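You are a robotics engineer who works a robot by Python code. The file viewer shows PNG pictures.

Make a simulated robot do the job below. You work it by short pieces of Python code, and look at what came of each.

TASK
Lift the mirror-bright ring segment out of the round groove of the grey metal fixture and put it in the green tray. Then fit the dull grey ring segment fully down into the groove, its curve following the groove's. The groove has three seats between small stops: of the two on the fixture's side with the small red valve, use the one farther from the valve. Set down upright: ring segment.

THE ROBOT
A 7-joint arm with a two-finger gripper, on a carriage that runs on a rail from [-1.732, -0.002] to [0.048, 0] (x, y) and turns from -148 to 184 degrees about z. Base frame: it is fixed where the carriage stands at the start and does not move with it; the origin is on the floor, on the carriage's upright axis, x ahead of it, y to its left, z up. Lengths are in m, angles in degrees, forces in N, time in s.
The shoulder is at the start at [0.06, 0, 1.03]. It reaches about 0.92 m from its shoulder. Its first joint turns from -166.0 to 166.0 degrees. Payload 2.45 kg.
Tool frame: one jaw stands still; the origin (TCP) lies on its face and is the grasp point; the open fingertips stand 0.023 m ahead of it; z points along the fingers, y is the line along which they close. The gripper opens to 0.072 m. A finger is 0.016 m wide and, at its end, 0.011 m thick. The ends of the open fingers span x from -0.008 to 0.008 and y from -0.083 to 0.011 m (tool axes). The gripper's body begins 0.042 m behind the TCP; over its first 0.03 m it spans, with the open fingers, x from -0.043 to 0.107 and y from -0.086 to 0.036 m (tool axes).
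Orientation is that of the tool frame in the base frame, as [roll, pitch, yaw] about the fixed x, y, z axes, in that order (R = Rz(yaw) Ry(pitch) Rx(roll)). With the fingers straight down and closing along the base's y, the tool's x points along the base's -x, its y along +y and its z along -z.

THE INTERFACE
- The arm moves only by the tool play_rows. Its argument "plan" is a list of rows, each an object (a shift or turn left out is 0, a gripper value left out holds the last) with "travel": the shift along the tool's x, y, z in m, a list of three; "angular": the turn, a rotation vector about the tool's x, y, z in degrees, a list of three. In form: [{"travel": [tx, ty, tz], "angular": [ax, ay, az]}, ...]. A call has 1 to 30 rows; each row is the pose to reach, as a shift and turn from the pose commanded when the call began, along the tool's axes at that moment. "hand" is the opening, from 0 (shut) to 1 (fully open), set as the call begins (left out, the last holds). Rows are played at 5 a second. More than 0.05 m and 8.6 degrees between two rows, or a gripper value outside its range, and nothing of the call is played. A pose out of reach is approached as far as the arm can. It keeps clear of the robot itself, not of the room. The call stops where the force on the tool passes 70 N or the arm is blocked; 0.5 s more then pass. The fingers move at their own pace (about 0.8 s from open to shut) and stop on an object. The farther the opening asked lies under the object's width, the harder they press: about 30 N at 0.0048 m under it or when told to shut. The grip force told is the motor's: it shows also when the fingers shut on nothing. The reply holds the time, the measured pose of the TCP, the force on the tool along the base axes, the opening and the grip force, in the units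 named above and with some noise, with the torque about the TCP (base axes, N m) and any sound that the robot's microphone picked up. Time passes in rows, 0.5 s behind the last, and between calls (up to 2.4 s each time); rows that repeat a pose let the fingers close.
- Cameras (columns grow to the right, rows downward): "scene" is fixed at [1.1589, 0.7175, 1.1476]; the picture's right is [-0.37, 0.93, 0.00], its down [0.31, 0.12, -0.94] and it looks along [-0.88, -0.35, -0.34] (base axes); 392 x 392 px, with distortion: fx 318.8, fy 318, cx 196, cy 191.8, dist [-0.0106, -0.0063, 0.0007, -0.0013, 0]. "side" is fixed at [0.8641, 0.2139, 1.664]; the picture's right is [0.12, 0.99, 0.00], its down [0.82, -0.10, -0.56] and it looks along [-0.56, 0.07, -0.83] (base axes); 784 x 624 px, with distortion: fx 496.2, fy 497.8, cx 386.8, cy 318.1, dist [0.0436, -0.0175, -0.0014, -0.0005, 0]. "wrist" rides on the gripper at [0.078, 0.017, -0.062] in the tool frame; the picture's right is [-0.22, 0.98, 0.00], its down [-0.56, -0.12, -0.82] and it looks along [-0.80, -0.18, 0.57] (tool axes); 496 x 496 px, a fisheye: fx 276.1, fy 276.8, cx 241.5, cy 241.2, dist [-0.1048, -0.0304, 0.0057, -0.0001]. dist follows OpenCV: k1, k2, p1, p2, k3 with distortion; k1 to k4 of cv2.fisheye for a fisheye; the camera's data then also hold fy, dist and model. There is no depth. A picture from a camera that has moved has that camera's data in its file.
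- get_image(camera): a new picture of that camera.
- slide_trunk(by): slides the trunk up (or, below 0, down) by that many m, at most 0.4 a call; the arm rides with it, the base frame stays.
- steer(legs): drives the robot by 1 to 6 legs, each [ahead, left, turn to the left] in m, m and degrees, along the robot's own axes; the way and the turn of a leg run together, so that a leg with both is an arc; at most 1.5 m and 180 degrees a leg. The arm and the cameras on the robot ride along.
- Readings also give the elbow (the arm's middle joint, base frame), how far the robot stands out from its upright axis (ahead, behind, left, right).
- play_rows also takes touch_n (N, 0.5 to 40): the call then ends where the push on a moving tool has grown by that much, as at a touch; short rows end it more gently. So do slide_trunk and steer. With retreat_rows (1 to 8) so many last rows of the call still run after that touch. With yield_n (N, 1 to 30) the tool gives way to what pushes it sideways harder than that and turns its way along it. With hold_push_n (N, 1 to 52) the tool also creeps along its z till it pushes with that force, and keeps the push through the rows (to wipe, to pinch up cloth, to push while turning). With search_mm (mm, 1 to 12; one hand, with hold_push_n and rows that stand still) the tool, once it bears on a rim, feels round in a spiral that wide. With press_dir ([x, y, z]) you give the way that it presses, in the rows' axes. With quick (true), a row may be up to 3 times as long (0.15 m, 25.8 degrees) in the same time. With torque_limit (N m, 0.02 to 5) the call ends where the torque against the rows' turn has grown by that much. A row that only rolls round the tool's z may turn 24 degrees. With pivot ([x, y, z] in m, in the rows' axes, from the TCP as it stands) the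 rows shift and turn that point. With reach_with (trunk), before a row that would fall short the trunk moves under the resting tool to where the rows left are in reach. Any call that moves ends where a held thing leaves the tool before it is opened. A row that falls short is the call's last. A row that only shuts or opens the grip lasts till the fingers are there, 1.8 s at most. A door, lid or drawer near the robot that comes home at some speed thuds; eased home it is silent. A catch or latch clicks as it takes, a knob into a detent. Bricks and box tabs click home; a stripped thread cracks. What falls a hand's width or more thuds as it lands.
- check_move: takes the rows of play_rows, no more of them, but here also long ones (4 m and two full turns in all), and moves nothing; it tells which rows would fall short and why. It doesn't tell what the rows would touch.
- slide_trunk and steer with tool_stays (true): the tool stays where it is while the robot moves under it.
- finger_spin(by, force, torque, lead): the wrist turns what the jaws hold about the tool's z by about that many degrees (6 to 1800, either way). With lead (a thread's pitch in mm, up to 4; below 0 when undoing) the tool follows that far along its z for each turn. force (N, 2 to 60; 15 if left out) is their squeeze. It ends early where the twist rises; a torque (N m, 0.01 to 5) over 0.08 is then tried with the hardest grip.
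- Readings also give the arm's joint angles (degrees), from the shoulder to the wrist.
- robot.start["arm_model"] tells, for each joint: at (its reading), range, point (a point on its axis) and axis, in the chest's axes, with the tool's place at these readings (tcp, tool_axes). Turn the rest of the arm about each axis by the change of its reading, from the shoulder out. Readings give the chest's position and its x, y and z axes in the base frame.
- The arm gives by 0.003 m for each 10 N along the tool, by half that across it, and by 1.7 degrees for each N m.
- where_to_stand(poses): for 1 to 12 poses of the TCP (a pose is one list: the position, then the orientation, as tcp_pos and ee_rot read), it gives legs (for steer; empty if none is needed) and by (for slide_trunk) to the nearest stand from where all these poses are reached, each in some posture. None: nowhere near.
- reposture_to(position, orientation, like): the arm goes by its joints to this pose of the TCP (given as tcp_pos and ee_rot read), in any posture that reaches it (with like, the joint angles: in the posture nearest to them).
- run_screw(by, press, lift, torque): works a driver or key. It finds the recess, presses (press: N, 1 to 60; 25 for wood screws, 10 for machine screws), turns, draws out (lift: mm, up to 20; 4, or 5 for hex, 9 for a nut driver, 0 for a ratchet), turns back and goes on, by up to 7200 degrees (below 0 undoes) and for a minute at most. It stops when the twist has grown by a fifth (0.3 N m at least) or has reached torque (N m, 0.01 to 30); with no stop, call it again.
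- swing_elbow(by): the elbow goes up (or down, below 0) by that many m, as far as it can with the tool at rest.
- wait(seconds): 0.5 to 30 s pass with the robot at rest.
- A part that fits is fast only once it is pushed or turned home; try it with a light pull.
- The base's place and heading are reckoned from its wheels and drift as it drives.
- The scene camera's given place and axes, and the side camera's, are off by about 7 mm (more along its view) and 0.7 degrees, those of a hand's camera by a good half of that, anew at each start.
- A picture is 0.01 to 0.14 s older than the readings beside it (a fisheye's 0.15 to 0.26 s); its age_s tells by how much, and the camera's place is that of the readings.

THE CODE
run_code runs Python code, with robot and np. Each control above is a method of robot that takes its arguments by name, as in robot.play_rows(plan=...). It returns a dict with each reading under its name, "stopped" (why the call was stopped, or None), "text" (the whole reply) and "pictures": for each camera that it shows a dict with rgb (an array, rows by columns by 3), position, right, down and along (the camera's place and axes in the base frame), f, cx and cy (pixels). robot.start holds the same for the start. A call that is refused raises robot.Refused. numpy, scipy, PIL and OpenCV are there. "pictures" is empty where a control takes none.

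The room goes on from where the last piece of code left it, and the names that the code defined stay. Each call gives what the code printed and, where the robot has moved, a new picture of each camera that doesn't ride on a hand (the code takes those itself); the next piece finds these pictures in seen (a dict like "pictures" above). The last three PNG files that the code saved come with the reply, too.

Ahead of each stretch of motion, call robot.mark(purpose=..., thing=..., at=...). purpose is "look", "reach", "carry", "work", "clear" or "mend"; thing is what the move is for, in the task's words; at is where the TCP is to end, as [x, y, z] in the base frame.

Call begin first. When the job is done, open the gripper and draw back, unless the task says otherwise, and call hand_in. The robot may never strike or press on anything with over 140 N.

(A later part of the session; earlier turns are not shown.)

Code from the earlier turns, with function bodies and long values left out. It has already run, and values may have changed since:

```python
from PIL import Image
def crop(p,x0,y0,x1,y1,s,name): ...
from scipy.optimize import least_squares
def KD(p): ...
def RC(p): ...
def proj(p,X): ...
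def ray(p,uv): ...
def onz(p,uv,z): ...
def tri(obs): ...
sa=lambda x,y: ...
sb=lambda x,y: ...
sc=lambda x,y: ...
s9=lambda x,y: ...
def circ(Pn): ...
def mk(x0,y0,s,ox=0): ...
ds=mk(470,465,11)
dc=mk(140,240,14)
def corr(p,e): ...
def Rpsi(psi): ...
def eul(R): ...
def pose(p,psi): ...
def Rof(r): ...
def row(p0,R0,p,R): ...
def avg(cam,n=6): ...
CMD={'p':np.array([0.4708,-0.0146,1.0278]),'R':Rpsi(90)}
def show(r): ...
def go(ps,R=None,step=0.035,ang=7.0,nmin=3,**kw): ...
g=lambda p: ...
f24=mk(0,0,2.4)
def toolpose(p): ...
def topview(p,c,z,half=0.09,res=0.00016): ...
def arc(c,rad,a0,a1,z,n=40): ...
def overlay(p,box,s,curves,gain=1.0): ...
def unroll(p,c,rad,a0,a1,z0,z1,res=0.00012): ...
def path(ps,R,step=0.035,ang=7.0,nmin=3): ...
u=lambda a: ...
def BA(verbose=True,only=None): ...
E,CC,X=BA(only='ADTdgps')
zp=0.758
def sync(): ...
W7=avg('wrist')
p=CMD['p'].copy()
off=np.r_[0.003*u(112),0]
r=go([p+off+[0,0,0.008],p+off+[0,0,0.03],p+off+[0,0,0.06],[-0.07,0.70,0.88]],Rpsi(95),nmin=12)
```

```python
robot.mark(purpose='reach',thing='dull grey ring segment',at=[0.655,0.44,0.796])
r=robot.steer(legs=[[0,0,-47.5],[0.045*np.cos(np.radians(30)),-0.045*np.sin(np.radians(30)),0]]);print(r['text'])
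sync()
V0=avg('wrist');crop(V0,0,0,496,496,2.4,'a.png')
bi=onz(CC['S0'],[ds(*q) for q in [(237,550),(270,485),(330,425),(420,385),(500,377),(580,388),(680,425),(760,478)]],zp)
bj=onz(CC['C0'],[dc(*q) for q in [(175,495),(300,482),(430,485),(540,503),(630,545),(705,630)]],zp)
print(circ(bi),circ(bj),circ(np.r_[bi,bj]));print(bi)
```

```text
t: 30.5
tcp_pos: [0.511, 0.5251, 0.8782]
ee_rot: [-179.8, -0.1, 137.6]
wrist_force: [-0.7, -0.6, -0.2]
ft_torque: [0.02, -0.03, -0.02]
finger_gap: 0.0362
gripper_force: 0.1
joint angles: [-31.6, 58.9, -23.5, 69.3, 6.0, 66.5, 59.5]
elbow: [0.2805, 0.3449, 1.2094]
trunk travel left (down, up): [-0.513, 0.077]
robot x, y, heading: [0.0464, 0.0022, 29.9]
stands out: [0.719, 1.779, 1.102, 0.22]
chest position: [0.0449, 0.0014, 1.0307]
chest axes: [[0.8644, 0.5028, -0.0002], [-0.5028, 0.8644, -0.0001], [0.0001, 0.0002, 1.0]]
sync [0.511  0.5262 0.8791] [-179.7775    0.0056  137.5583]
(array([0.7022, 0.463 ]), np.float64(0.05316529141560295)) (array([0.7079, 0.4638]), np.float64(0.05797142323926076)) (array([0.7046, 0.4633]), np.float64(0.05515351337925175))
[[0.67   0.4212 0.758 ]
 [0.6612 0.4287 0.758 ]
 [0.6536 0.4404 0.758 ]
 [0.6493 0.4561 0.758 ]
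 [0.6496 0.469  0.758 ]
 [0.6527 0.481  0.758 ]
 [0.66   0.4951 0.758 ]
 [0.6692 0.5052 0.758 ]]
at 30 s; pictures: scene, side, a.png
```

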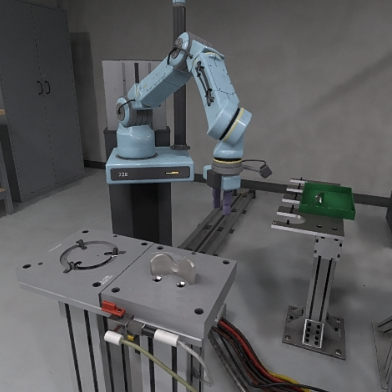

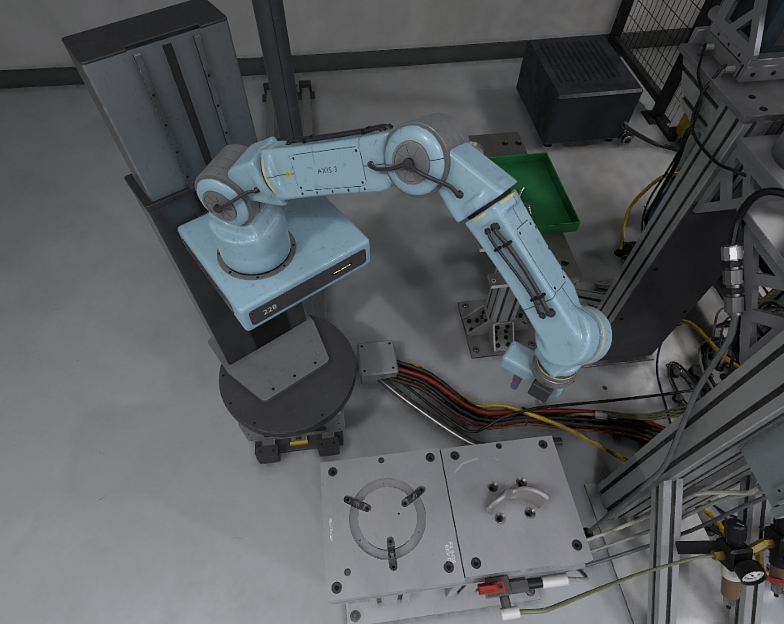

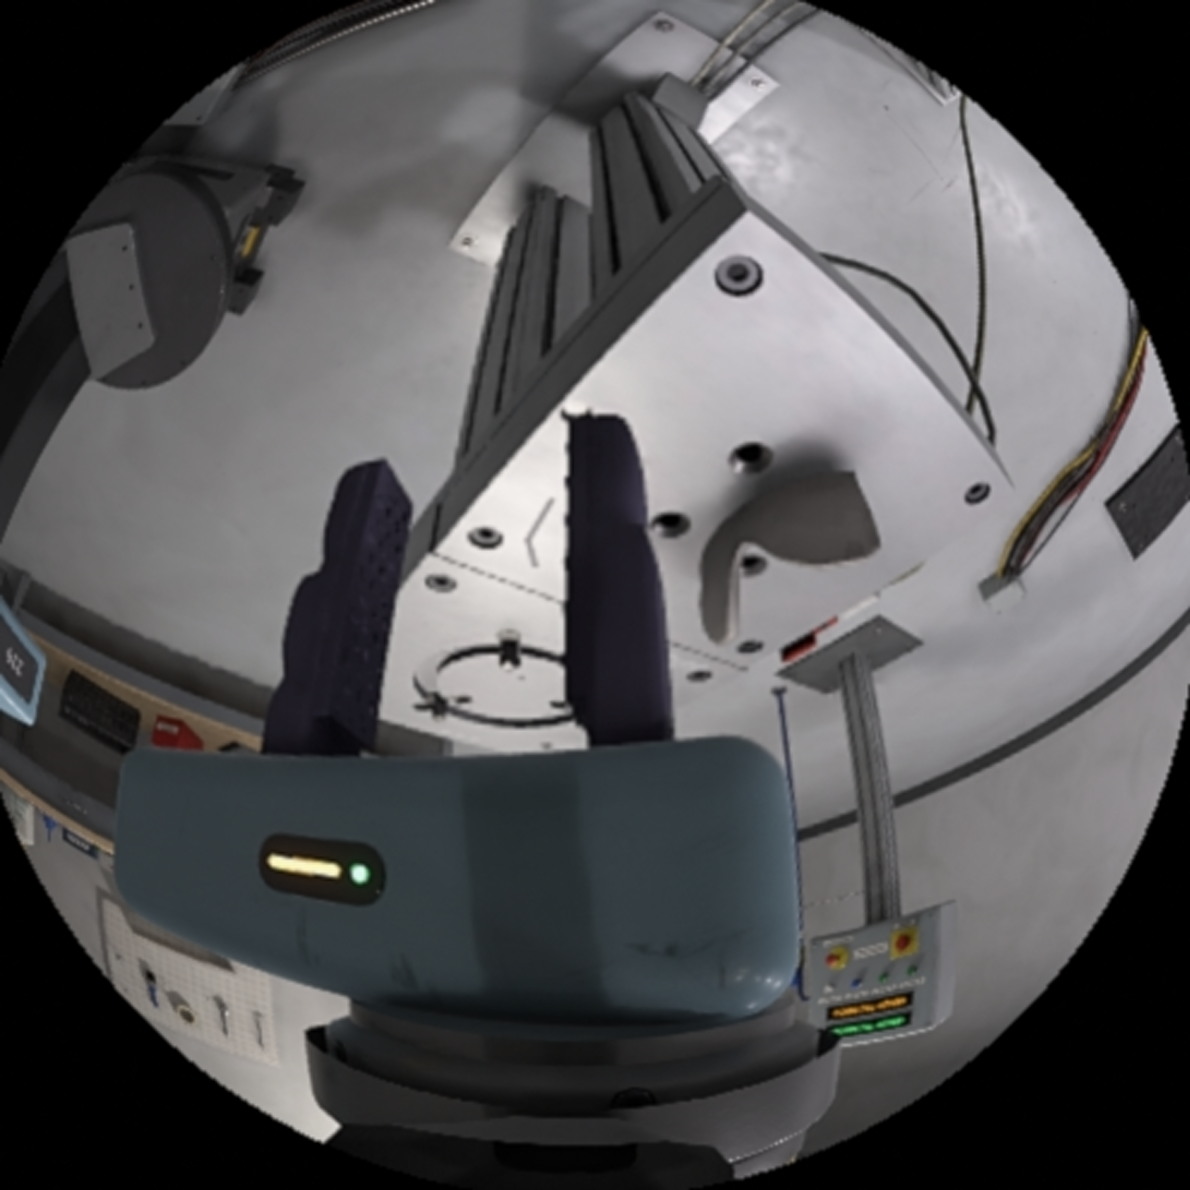

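```python
V0c=corr(V0,E['wrist'])
for k,q in {'B2':(738,275),'B3':(977,492),'B1':(485,537),'A2':(440,582),'B4':(750,647),'A3':(699,676)}.items(): print(k,(onz(V0c,f24(*q),X[k][2])[0]-X[k])*1000)
Dc=np.array([0.7022,0.463])
g0=Dc+0.0505*u(205)
print(robot.check_move(plan=[row(CMD['p'],CMD['R'],[*g0,z],Rpsi(25)) for z in (0.845,0.79)])['text'])
r=go([[0.61,0.468,0.868],[*g0,0.845]],Rpsi(25),nmin=9)
r=robot.wait(seconds=0.5)
V1=avg('wrist');crop(V1,0,0,496,496,2.4,'a.png');crop(V1,170,0,370,230,6,'b.png');print(Rpsi(25).T@(V1['position']-CMD['p']))
```

```text
B2 [-0.0685 -0.3762  0.    ]
B3 [-0.5139  0.0326  0.    ]
B1 [-0.69    0.1624  0.    ]
A2 [-0.5071  0.2384  0.    ]
B4 [ 0.6161 -0.6024  0.    ]
A3 [ 0.1585 -0.8162  0.    ]
every row is in reach
{'stopped': None, 't': 32.7, 'tcp_pos': [0.6555, 0.4401, 0.8449], 'ee_rot': [-179.7, 0.1, 115.2], 'wrist_force': [-0.5, -0.5, 1.2], 'ft_torque': [-0.01, -0.02, 0.01], 'finger_gap': 0.0362, 'gripper_force': 0.1, 'joint angles': [-16.3, 70.3, -27.7, 50.5, 7.3, 76.6, 66.5], 'chest position': [0.045, 0.0013, 1.0307]}
[ 0.0799  0.0168 -0.0624]
at 33 s; pictures: scene, side, a.png, b.png
```

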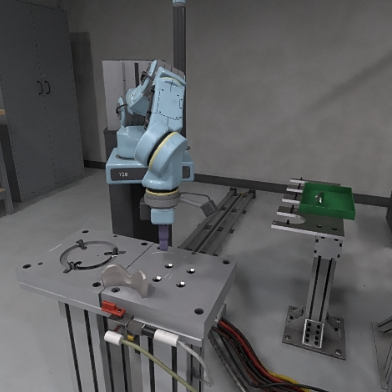

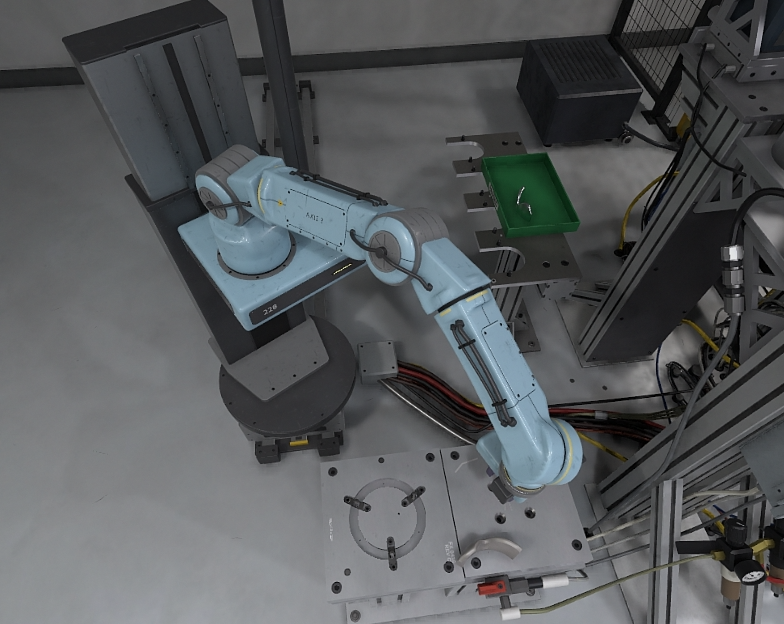

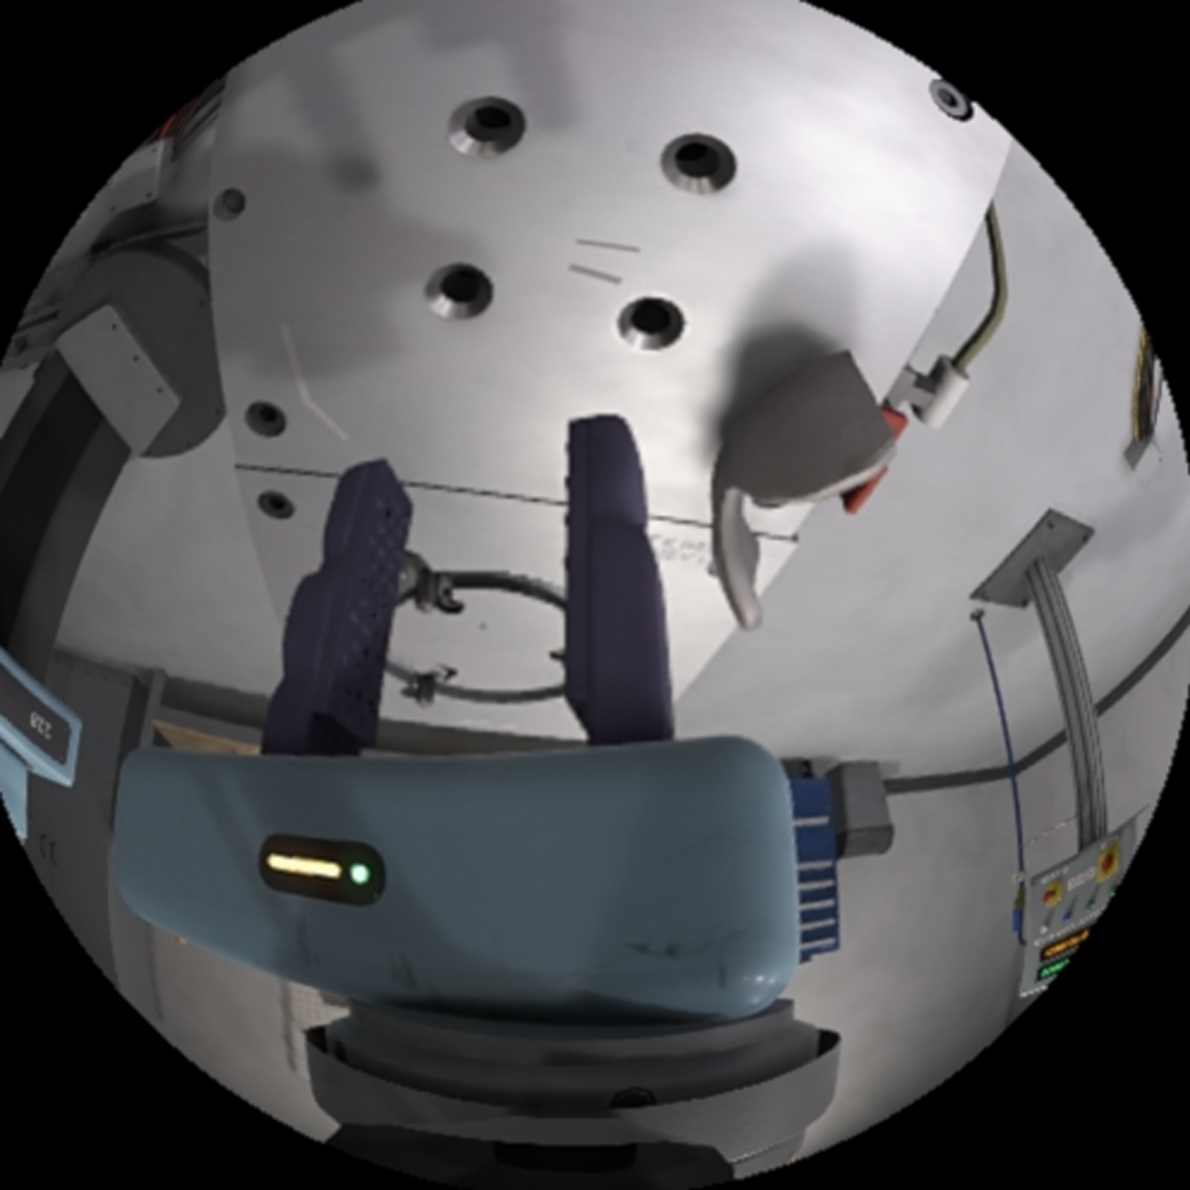

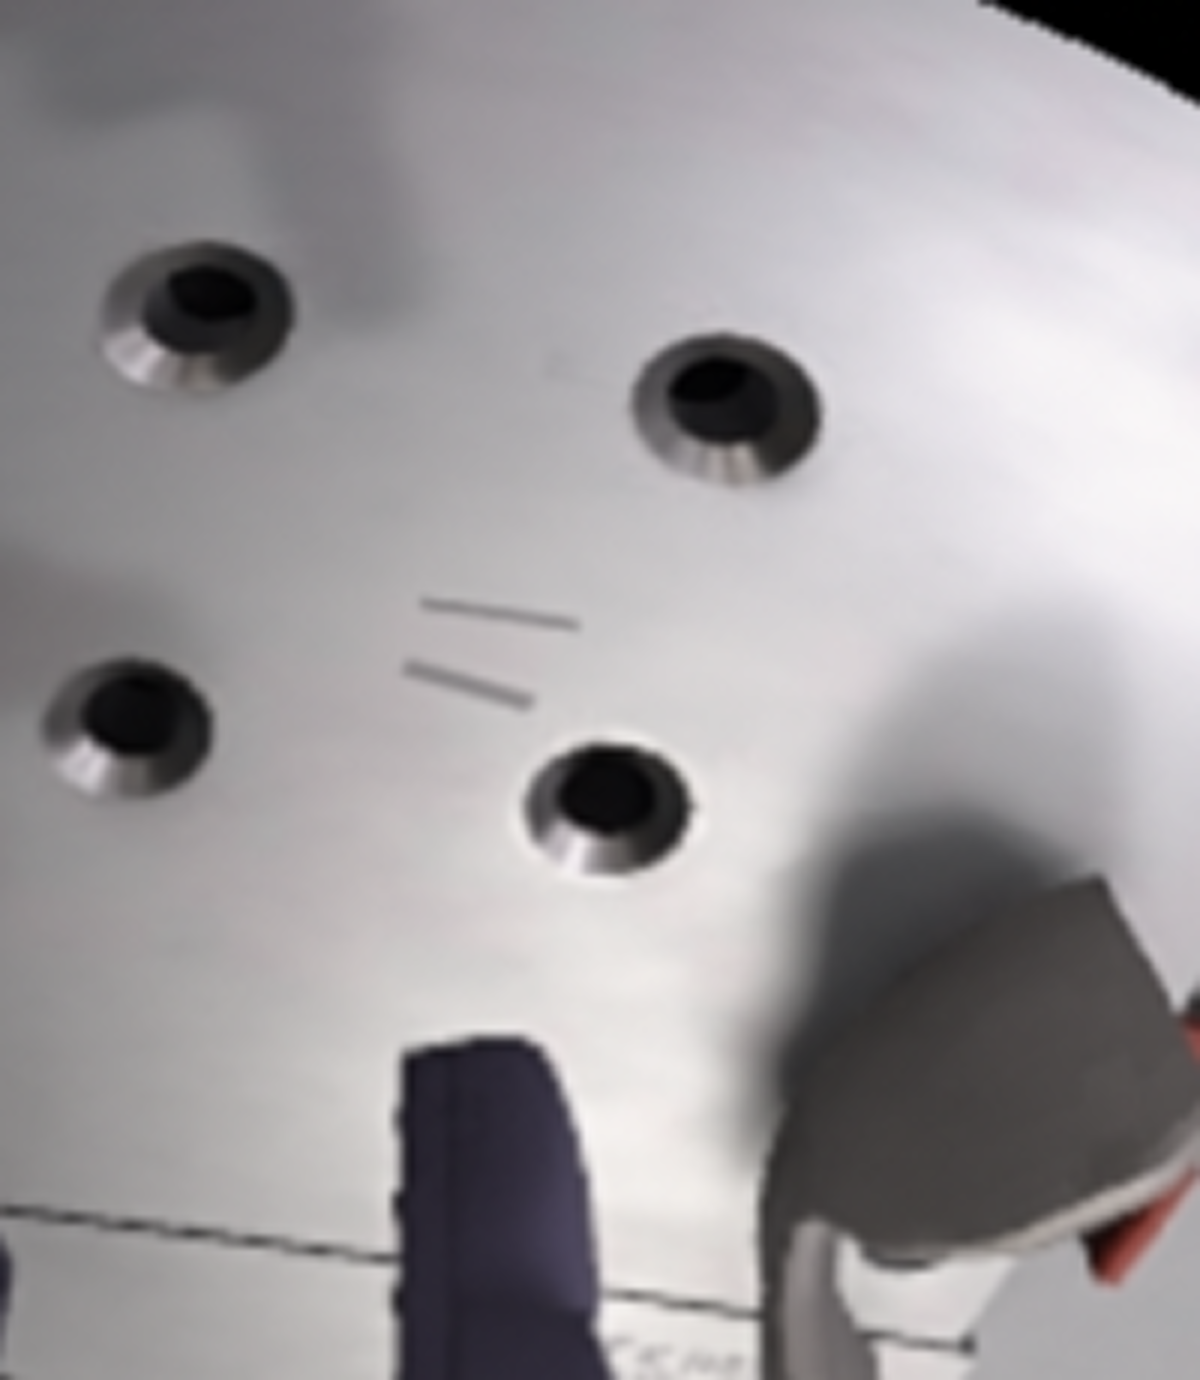

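```python
print(r['text'])
r=robot.wait(seconds=1.0);print(r['text'])
V2=avg('wrist');S1=avg('side');C1=avg('scene')
print(np.abs(V2['rgb'][130:280,280:400].astype(float)-V1['rgb'][130:280,280:400]).max())
crop(V2,270,120,410,280,8,'a.png');crop(S1,440,515,550,610,11,'b.png');crop(C1,85,250,165,330,13,'c.png')
```

```text
t: 33.2
tcp_pos: [0.6554, 0.4403, 0.8449]
ee_rot: [-179.7, 0.1, 115.2]
wrist_force: [-0.5, 0.2, -0.1]
mean force: [-0.1, -0.08, -0.32]
ft_torque: [-0.02, 0.02, -0.01]
finger_gap: 0.0362
gripper_force: 0.0
joint angles: [-16.3, 70.3, -27.7, 50.5, 7.3, 76.6, 66.5]
elbow: [0.3833, 0.3029, 1.1317]
trunk travel left (down, up): [-0.513, 0.077]
robot x, y, heading: [0.0466, 0.0023, 29.9]
stands out: [0.811, 1.78, 1.102, 0.22]
chest position: [0.0451, 0.0014, 1.0307]
chest axes: [[0.8644, 0.5028, 0.0], [-0.5028, 0.8644, 0.0], [0.0, 0.0, 1.0]]
t: 34.2
tcp_pos: [0.6554, 0.4403, 0.845]
ee_rot: [-179.7, 0.1, 115.2]
wrist_force: [-0.1, -0.6, 1.0]
mean force: [0.09, -0.14, 0.16]
ft_torque: [0.02, 0.01, -0.03]
finger_gap: 0.0362
gripper_force: 0.1
joint angles: [-16.3, 70.3, -27.7, 50.5, 7.3, 76.6, 66.5]
elbow: [0.3833, 0.3029, 1.1317]
trunk travel left (down, up): [-0.513, 0.077]
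robot x, y, heading: [0.0466, 0.0023, 29.9]
stands out: [0.811, 1.78, 1.102, 0.22]
chest position: [0.0451, 0.0014, 1.0307]
chest axes: [[0.8644, 0.5028, 0.0], [-0.5028, 0.8644, 0.0], [0.0, 0.0, 1.0]]
25.0
at 34 s; pictures: scene, side, a.png, b.png, c.png
```

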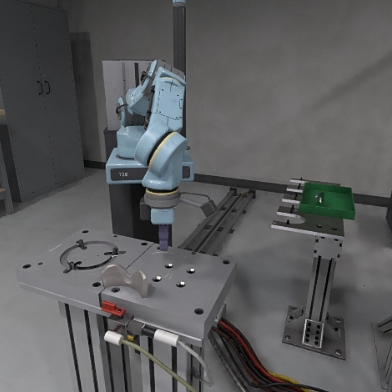

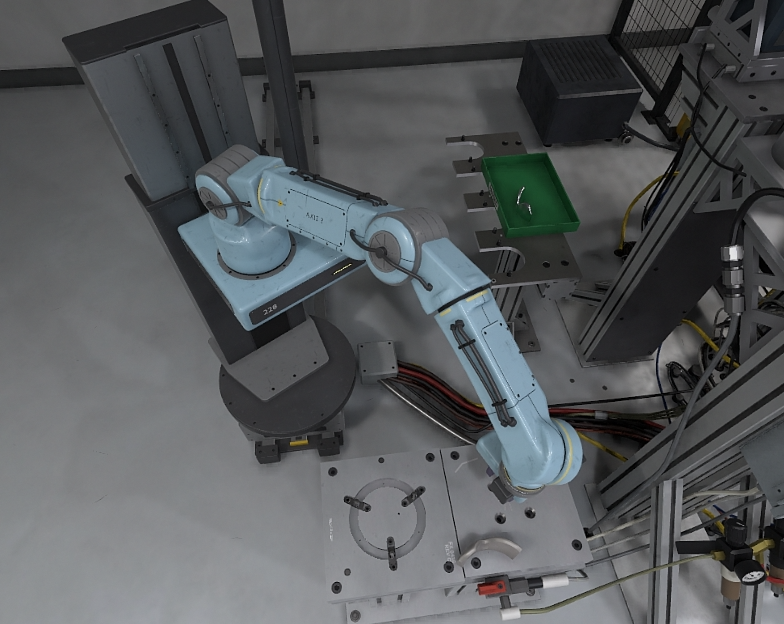

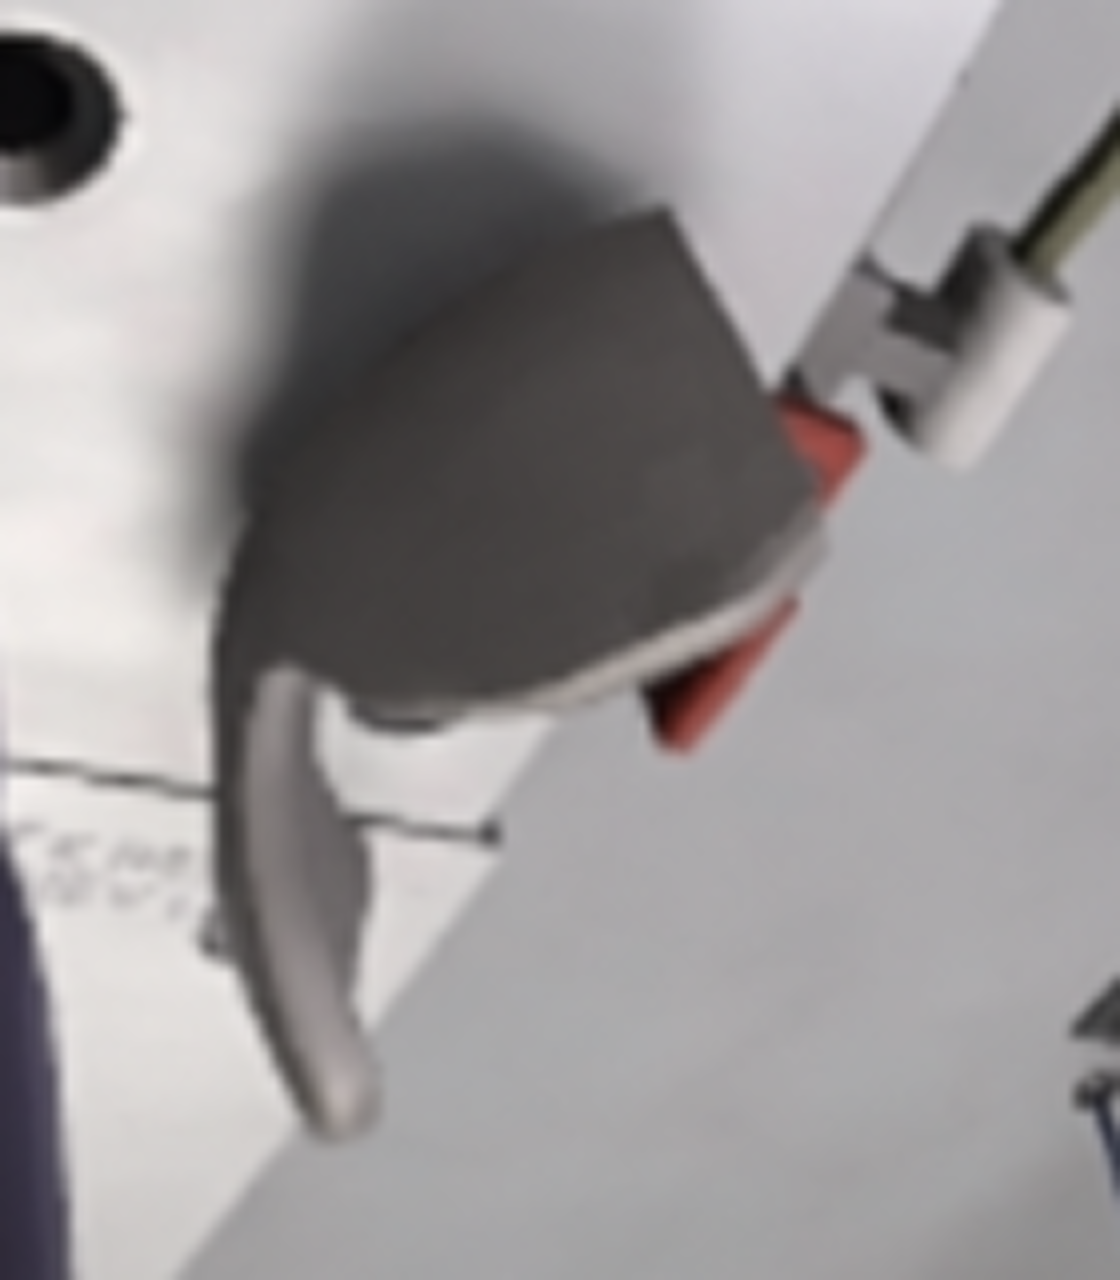

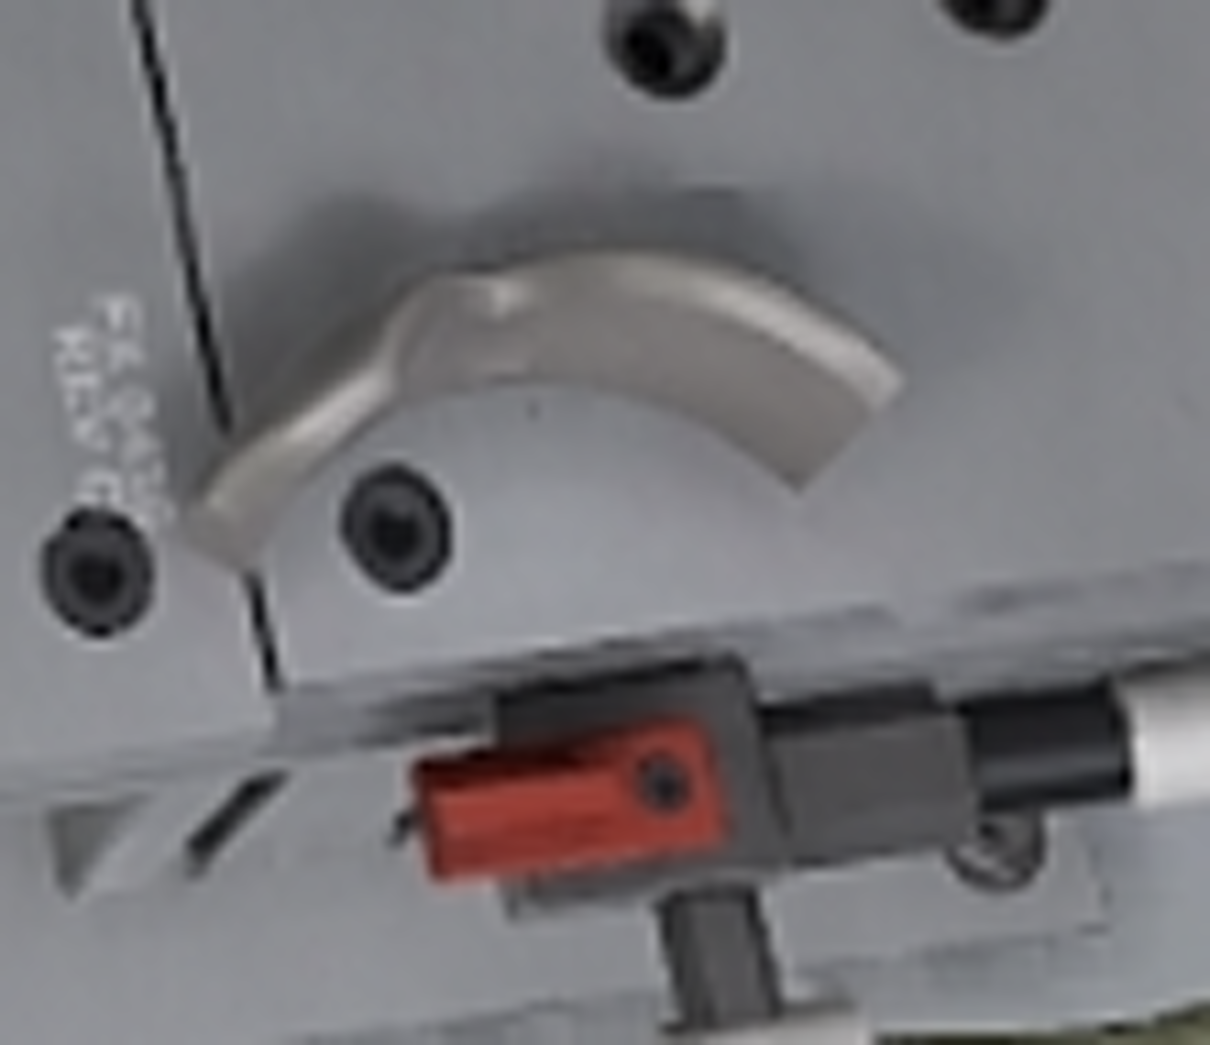

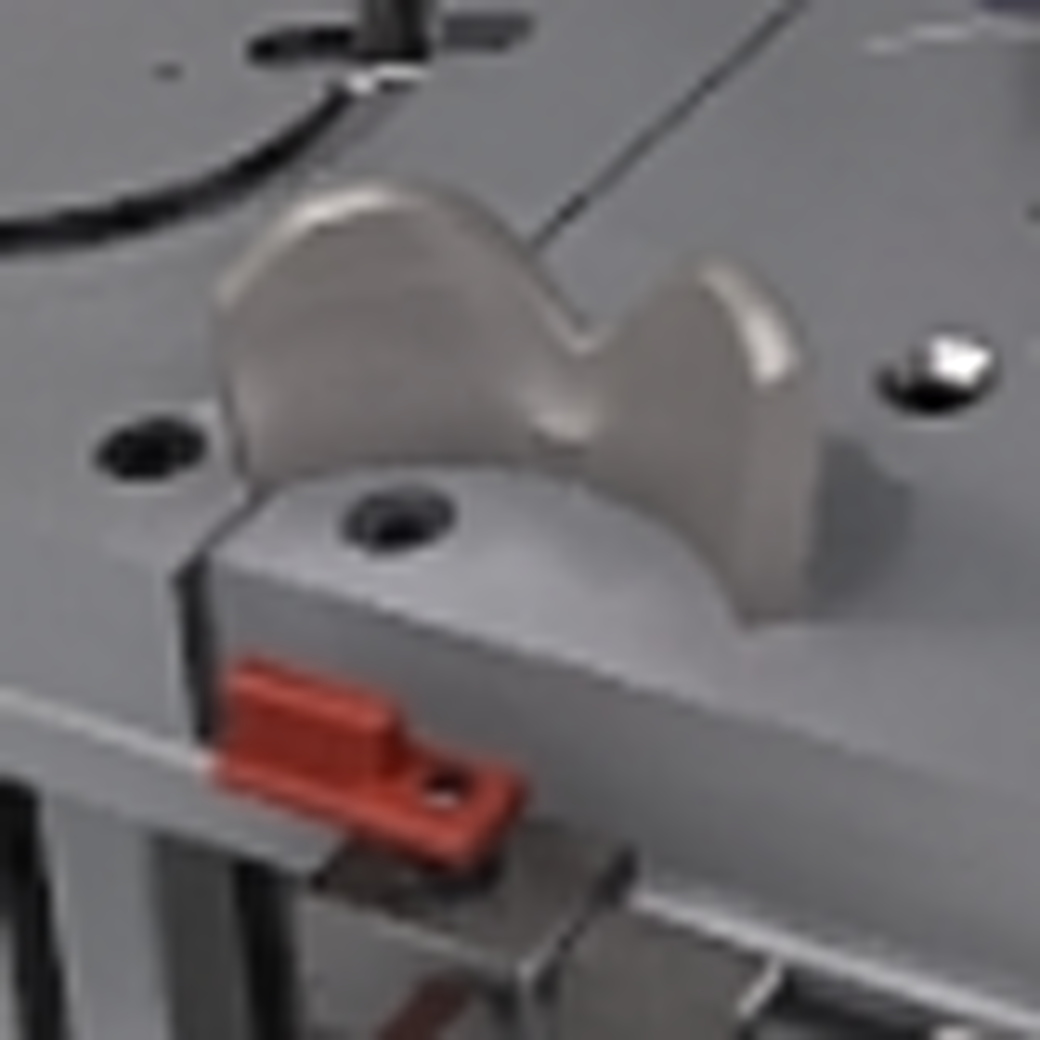

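```python
es=mk(440,515,11);ec=mk(85,250,13);ev=mk(270,120,8)
bi=onz(CC['S0'],[es(*q) for q in [(245,572),(285,500),(350,432),(430,394),(520,382),(610,394),(710,430),(800,492)]],zp)
bj=onz(CC['C0'],[ec(*q) for q in [(255,490),(340,468),(450,462),(560,475),(650,510),(715,565),(748,627)]],zp)
V2c=corr(V2,E['wrist'])
bo=onz(V2c,[ev(*q) for q in [(667,205),(560,242),(440,308),(330,400),(255,510),(220,610),(213,700)]],zp)
print(circ(bi),circ(bj),circ(np.r_[bi,bj]),circ(bo));print(bi,bj,bo,sep='\n')
for k,q in {'B3':(950,99),'B1':(265,419),'A2':(275,504)}.items(): print(k,(onz(V2c,f24(*q),X[k][2])[0]-X[k])*1000)
def circ_r(Pn,rad,c0):
    s=least_squares(lambda c:np.linalg.norm(Pn[:,:2]-c,axis=1)-rad,c0);return s.x,(s.fun*1000).round(1)
print(circ_r(bi,0.0535,[0.77,0.4]),circ_r(bj,0.0535,[0.77,0.4]),circ_r(bo,0.0645,[0.77,0.4]))
Dc=circ_r(bi,0.0535,[0.77,0.4])[0]
g0=Dc+0.0505*u(205);print(g0,np.linalg.norm(g0-(np.array([0.0451,0.0014])+0.06*u(30.2))))
print(robot.check_move(plan=[row(CMD['p'],CMD['R'],[*g0,z],Rpsi(25)) for z in (0.845,0.82,0.795)])['text'])
print(robot.check_move(plan=[row(CMD['p'],CMD['R'],[*(g0+0.005*u(28)),z],Rpsi(25)) for z in (0.845,0.82,0.795)])['text'])
print(robot.check_move(plan=[row(CMD['p'],CMD['R'],[*(g0+0.01*u(28)),z],Rpsi(25)) for z in (0.845,0.82,0.795)])['text'])
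```

```text
(array([0.7753, 0.3962]), np.float64(0.05371375599049699)) (array([0.7758, 0.3969]), np.float64(0.054899560661769715)) (array([0.7755, 0.3965]), np.float64(0.054277093091896364)) (array([0.7748, 0.3969]), np.float64(0.06162668057953213))
[[0.742  0.3546 0.758 ]
 [0.7334 0.3625 0.758 ]
 [0.7257 0.3741 0.758 ]
 [0.722  0.3871 0.758 ]
 [0.722  0.4009 0.758 ]
 [0.7252 0.4139 0.758 ]
 [0.7317 0.4274 0.758 ]
 [0.7414 0.4385 0.758 ]]
[[0.742  0.354  0.758 ]
 [0.7325 0.3624 0.758 ]
 [0.7247 0.377  0.758 ]
 [0.721  0.3942 0.758 ]
 [0.723  0.4115 0.758 ]
 [0.7304 0.4274 0.758 ]
 [0.7407 0.4392 0.758 ]]
[[0.7366 0.4453 0.758 ]
 [0.7285 0.4375 0.758 ]
 [0.7208 0.4265 0.758 ]
 [0.715  0.4129 0.758 ]
 [0.7133 0.3974 0.758 ]
 [0.7149 0.3833 0.758 ]
 [0.7191 0.3702 0.758 ]]
B3 [0.2286 0.4063 0.    ]
B1 [-0.0846  0.0701  0.    ]
A2 [0.246  0.4747 0.    ]
(array([0.775 , 0.3962]), array([-0.4,  0.1,  0.6,  0.3, -0.3, -0.7, -0.1,  0.5])) (array([0.7742, 0.3968]), array([ 0.1,  0.5, -0.2, -0.2, -0.2, -0.1,  0.5])) (array([0.7779, 0.3962]), array([-0.4, -0.1,  0.2,  0.5,  0.1, -0.2, -0.3]))
[0.7293 0.3749] 0.7195064354943538
every row is in reach
every row is in reach
every row is in reach
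at 34 s; pictures: scene, side
```

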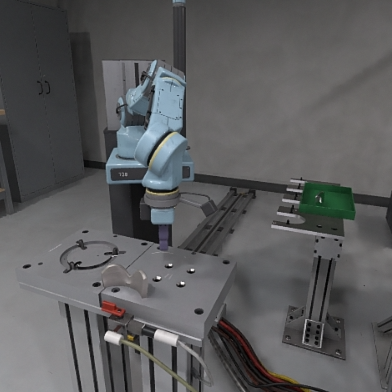

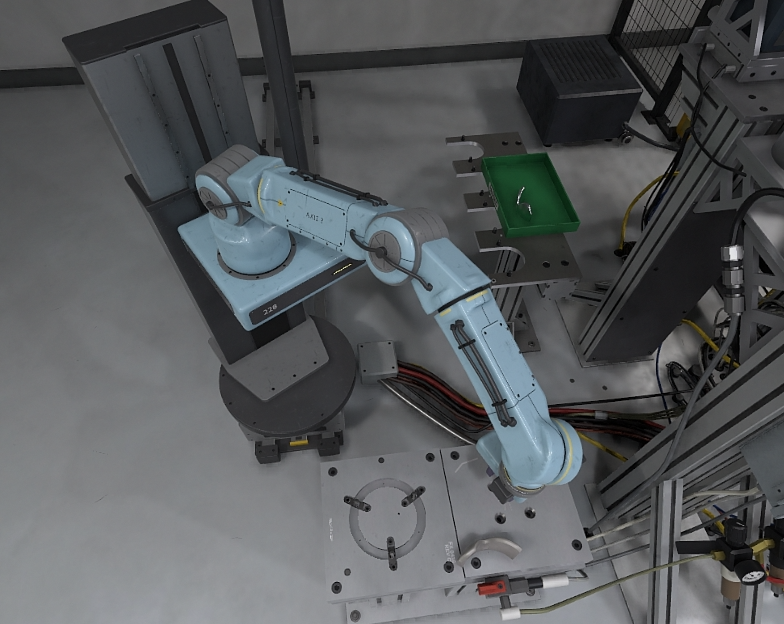

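```python
Dc=np.array([0.7752,0.3965]);g0=Dc+0.0505*u(205.5)
robot.mark(purpose='reach',thing='dull grey ring segment',at=[0.7274,0.3737,0.793])
r=go([[0.695,0.406,0.855],[*g0,0.843]],Rpsi(25.5),nmin=8)
r=robot.wait(seconds=0.5)
V3=avg('wrist');V3c=corr(V3,E['wrist']);print(Rpsi(25.5).T@(V3['position']-CMD['p']))
def segcurves(c,a0,z0,ri=0.054,ro=0.062):
    return [(np.r_[arc(c,ri,a0-51.5,a0+51.5,z0),arc(c,ro,a0+51.5,a0-51.5,z0),arc(c,ri,a0-51.5,a0-51.5,z0,1)],(255,0,0)),(arc(c,ri,a0+18,a0+38,z0+0.046),(0,255,0)),(arc(c,ro-0.002,a0+18,a0+38,z0+0.046),(0,255,0))]
Image.fromarray(overlay(V3c,(170,0,370,220),6,segcurves(Dc,180.4,zp))).save('b.png');crop(V3,0,0,496,496,2.4,'a.png')
```

```text
{'stopped': None, 't': 36.1, 'tcp_pos': [0.7294, 0.3743, 0.8414], 'ee_rot': [-179.6, 0.0, 115.6], 'wrist_force': [0.5, 0.1, 0.3], 'ft_torque': [0.03, 0.0, 0.04], 'finger_gap': 0.0362, 'gripper_force': 0.1, 'joint angles': [-5.2, 77.2, -27.6, 33.7, 2.7, 87.1, 58.8], 'chest position': [0.0452, 0.0013, 1.0307]}
[ 0.0801  0.0178 -0.0625]
at 37 s; pictures: scene, side, b.png, a.png
```

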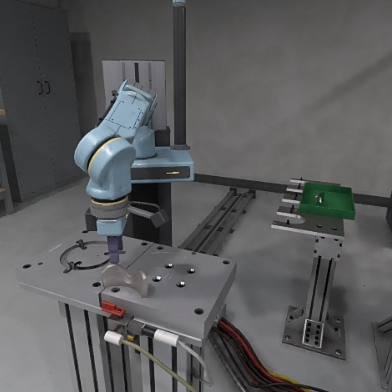

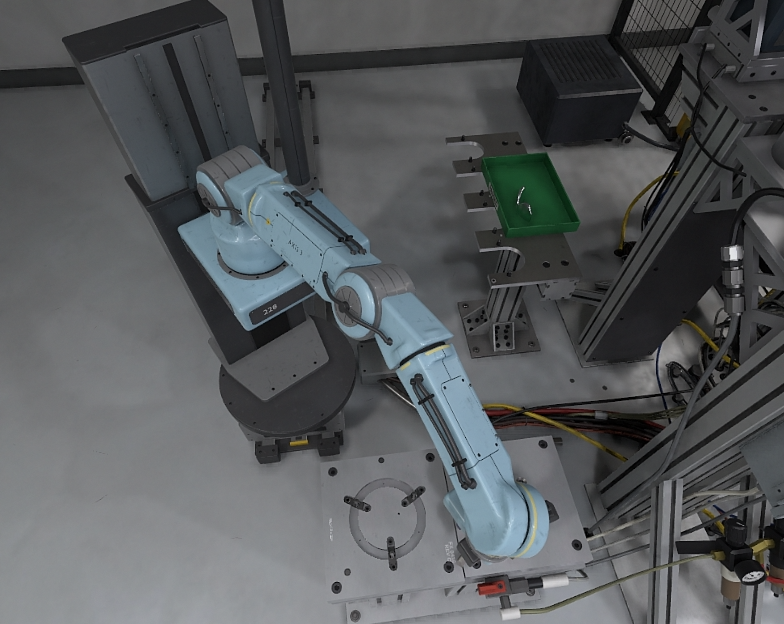

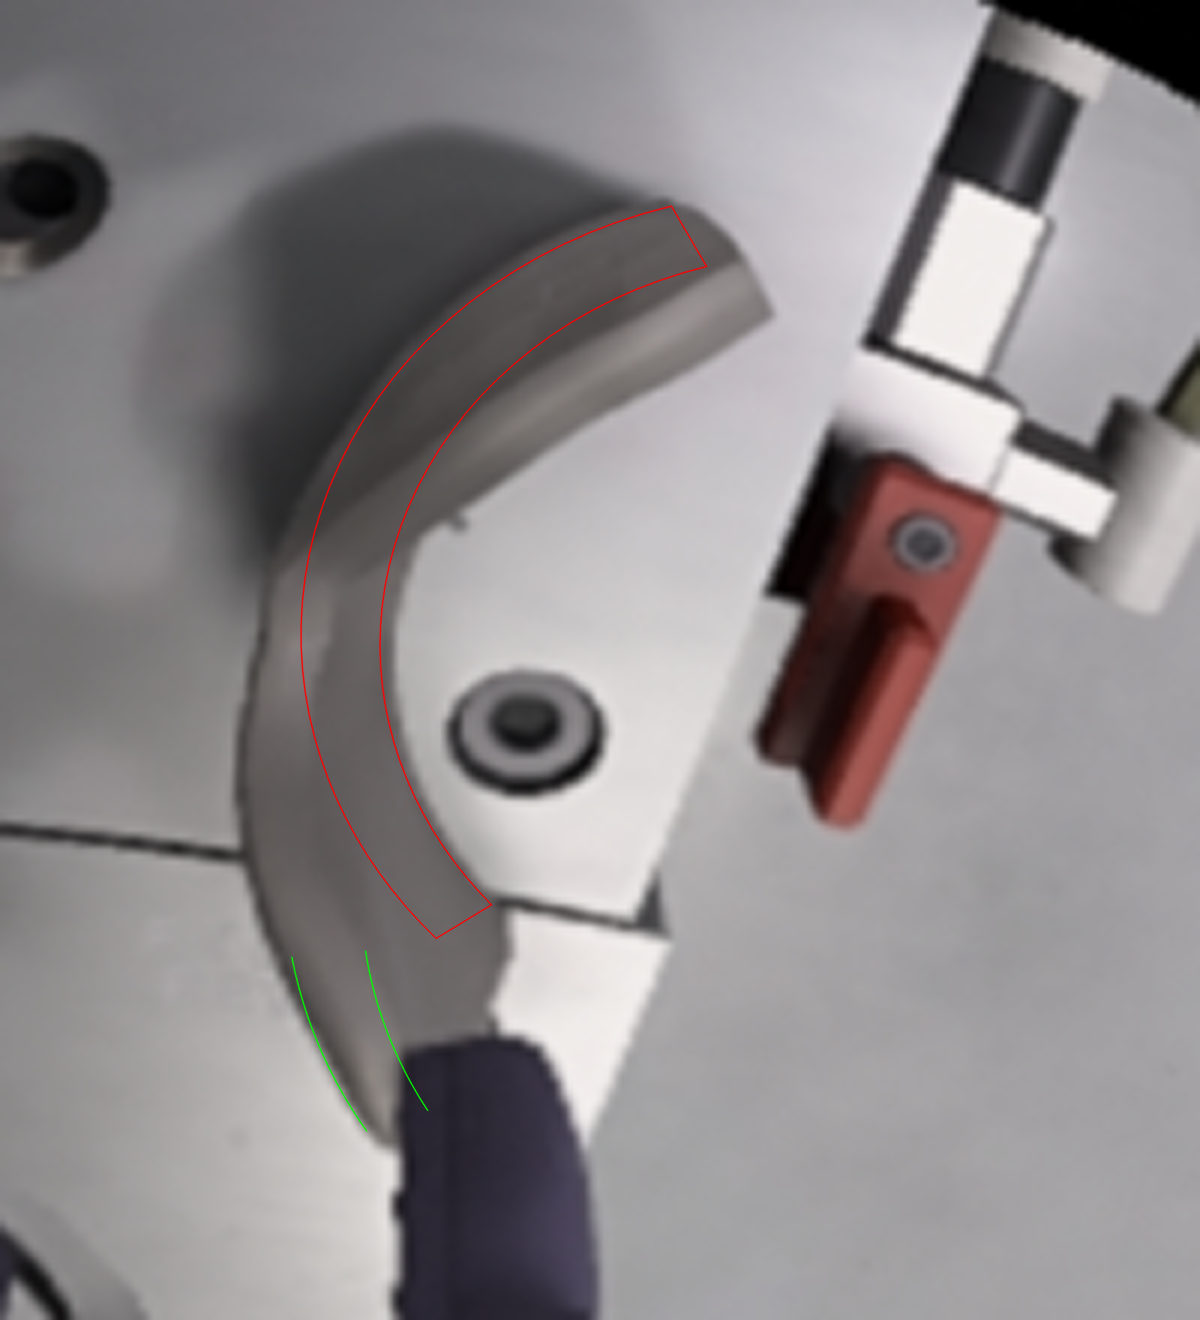

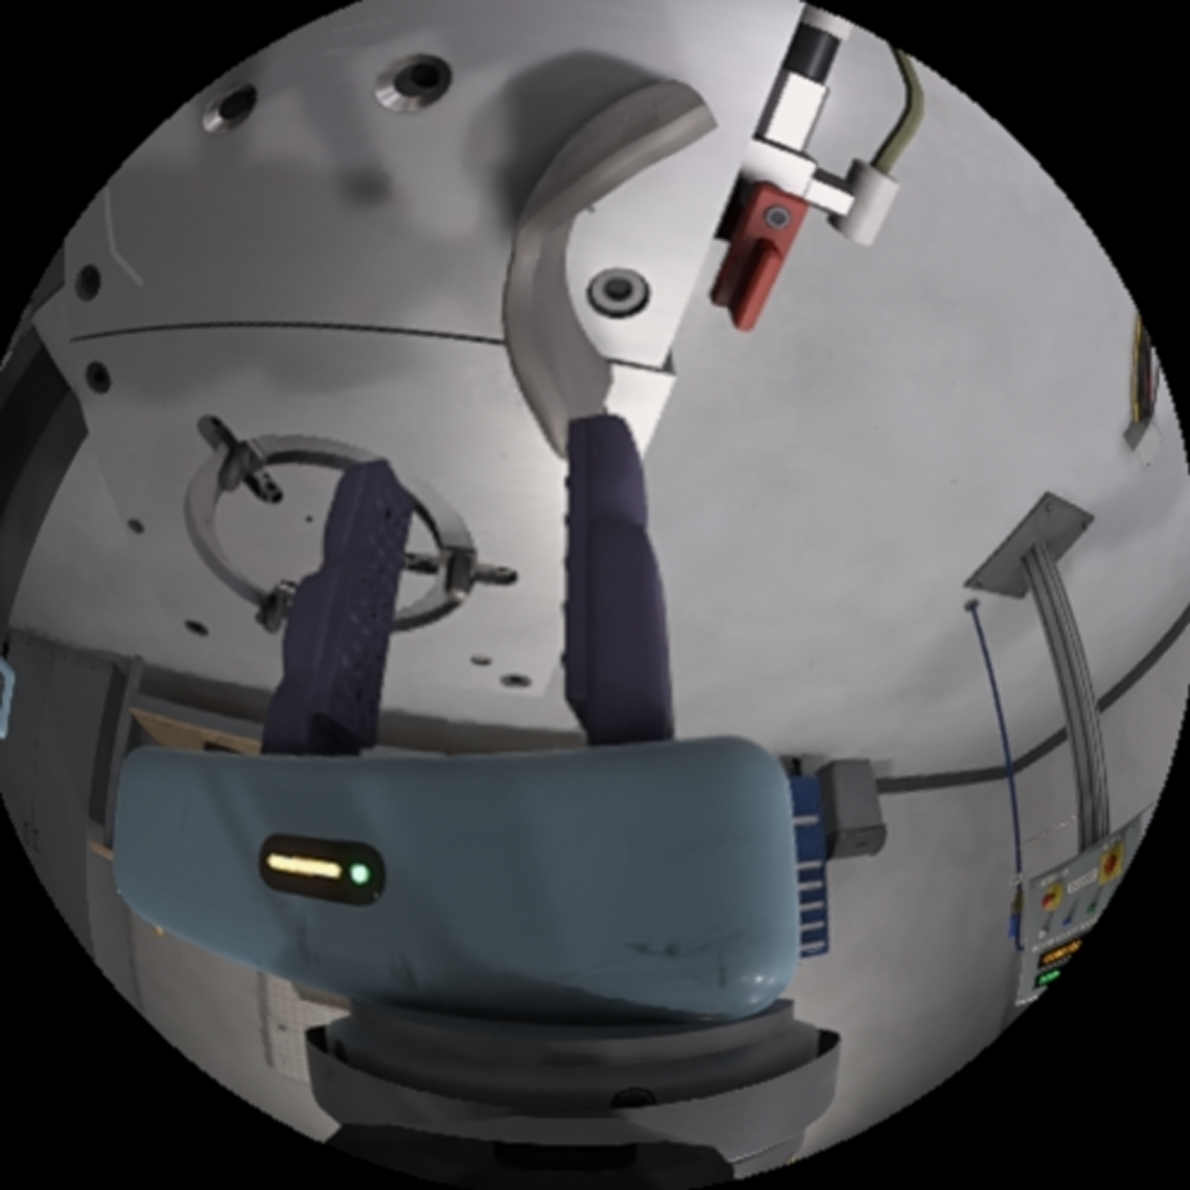

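```python
gp=Dc+0.052*u(205.5)
r=go([[*g0,0.828],[*g0,0.812],[*gp,0.7955]],Rpsi(25.5),nmin=8,touch_n=5)
V4=avg('wrist');V4c=corr(V4,E['wrist']);print(Rpsi(25.5).T@(V4['position']-CMD['p']))
Image.fromarray(overlay(V4c,(130,0,400,300),4.5,segcurves(Dc,180.4,zp,0.053,0.0625))).save('b.png')
```

```text
{'stopped': None, 't': 39.3, 'tcp_pos': [0.7272, 0.3724, 0.7951], 'ee_rot': [-179.6, -0.1, 115.6], 'wrist_force': [-0.7, 0.1, 1.1], 'ft_torque': [0.0, 0.03, 0.0], 'finger_gap': 0.0362, 'gripper_force': 0.0, 'joint angles': [-5.0, 80.9, -26.7, 33.6, 4.7, 82.2, 60.6], 'chest position': [0.045, 0.0013, 1.0307]}
[ 0.0782  0.0178 -0.0617]
at 39 s; pictures: scene, side, b.png
```

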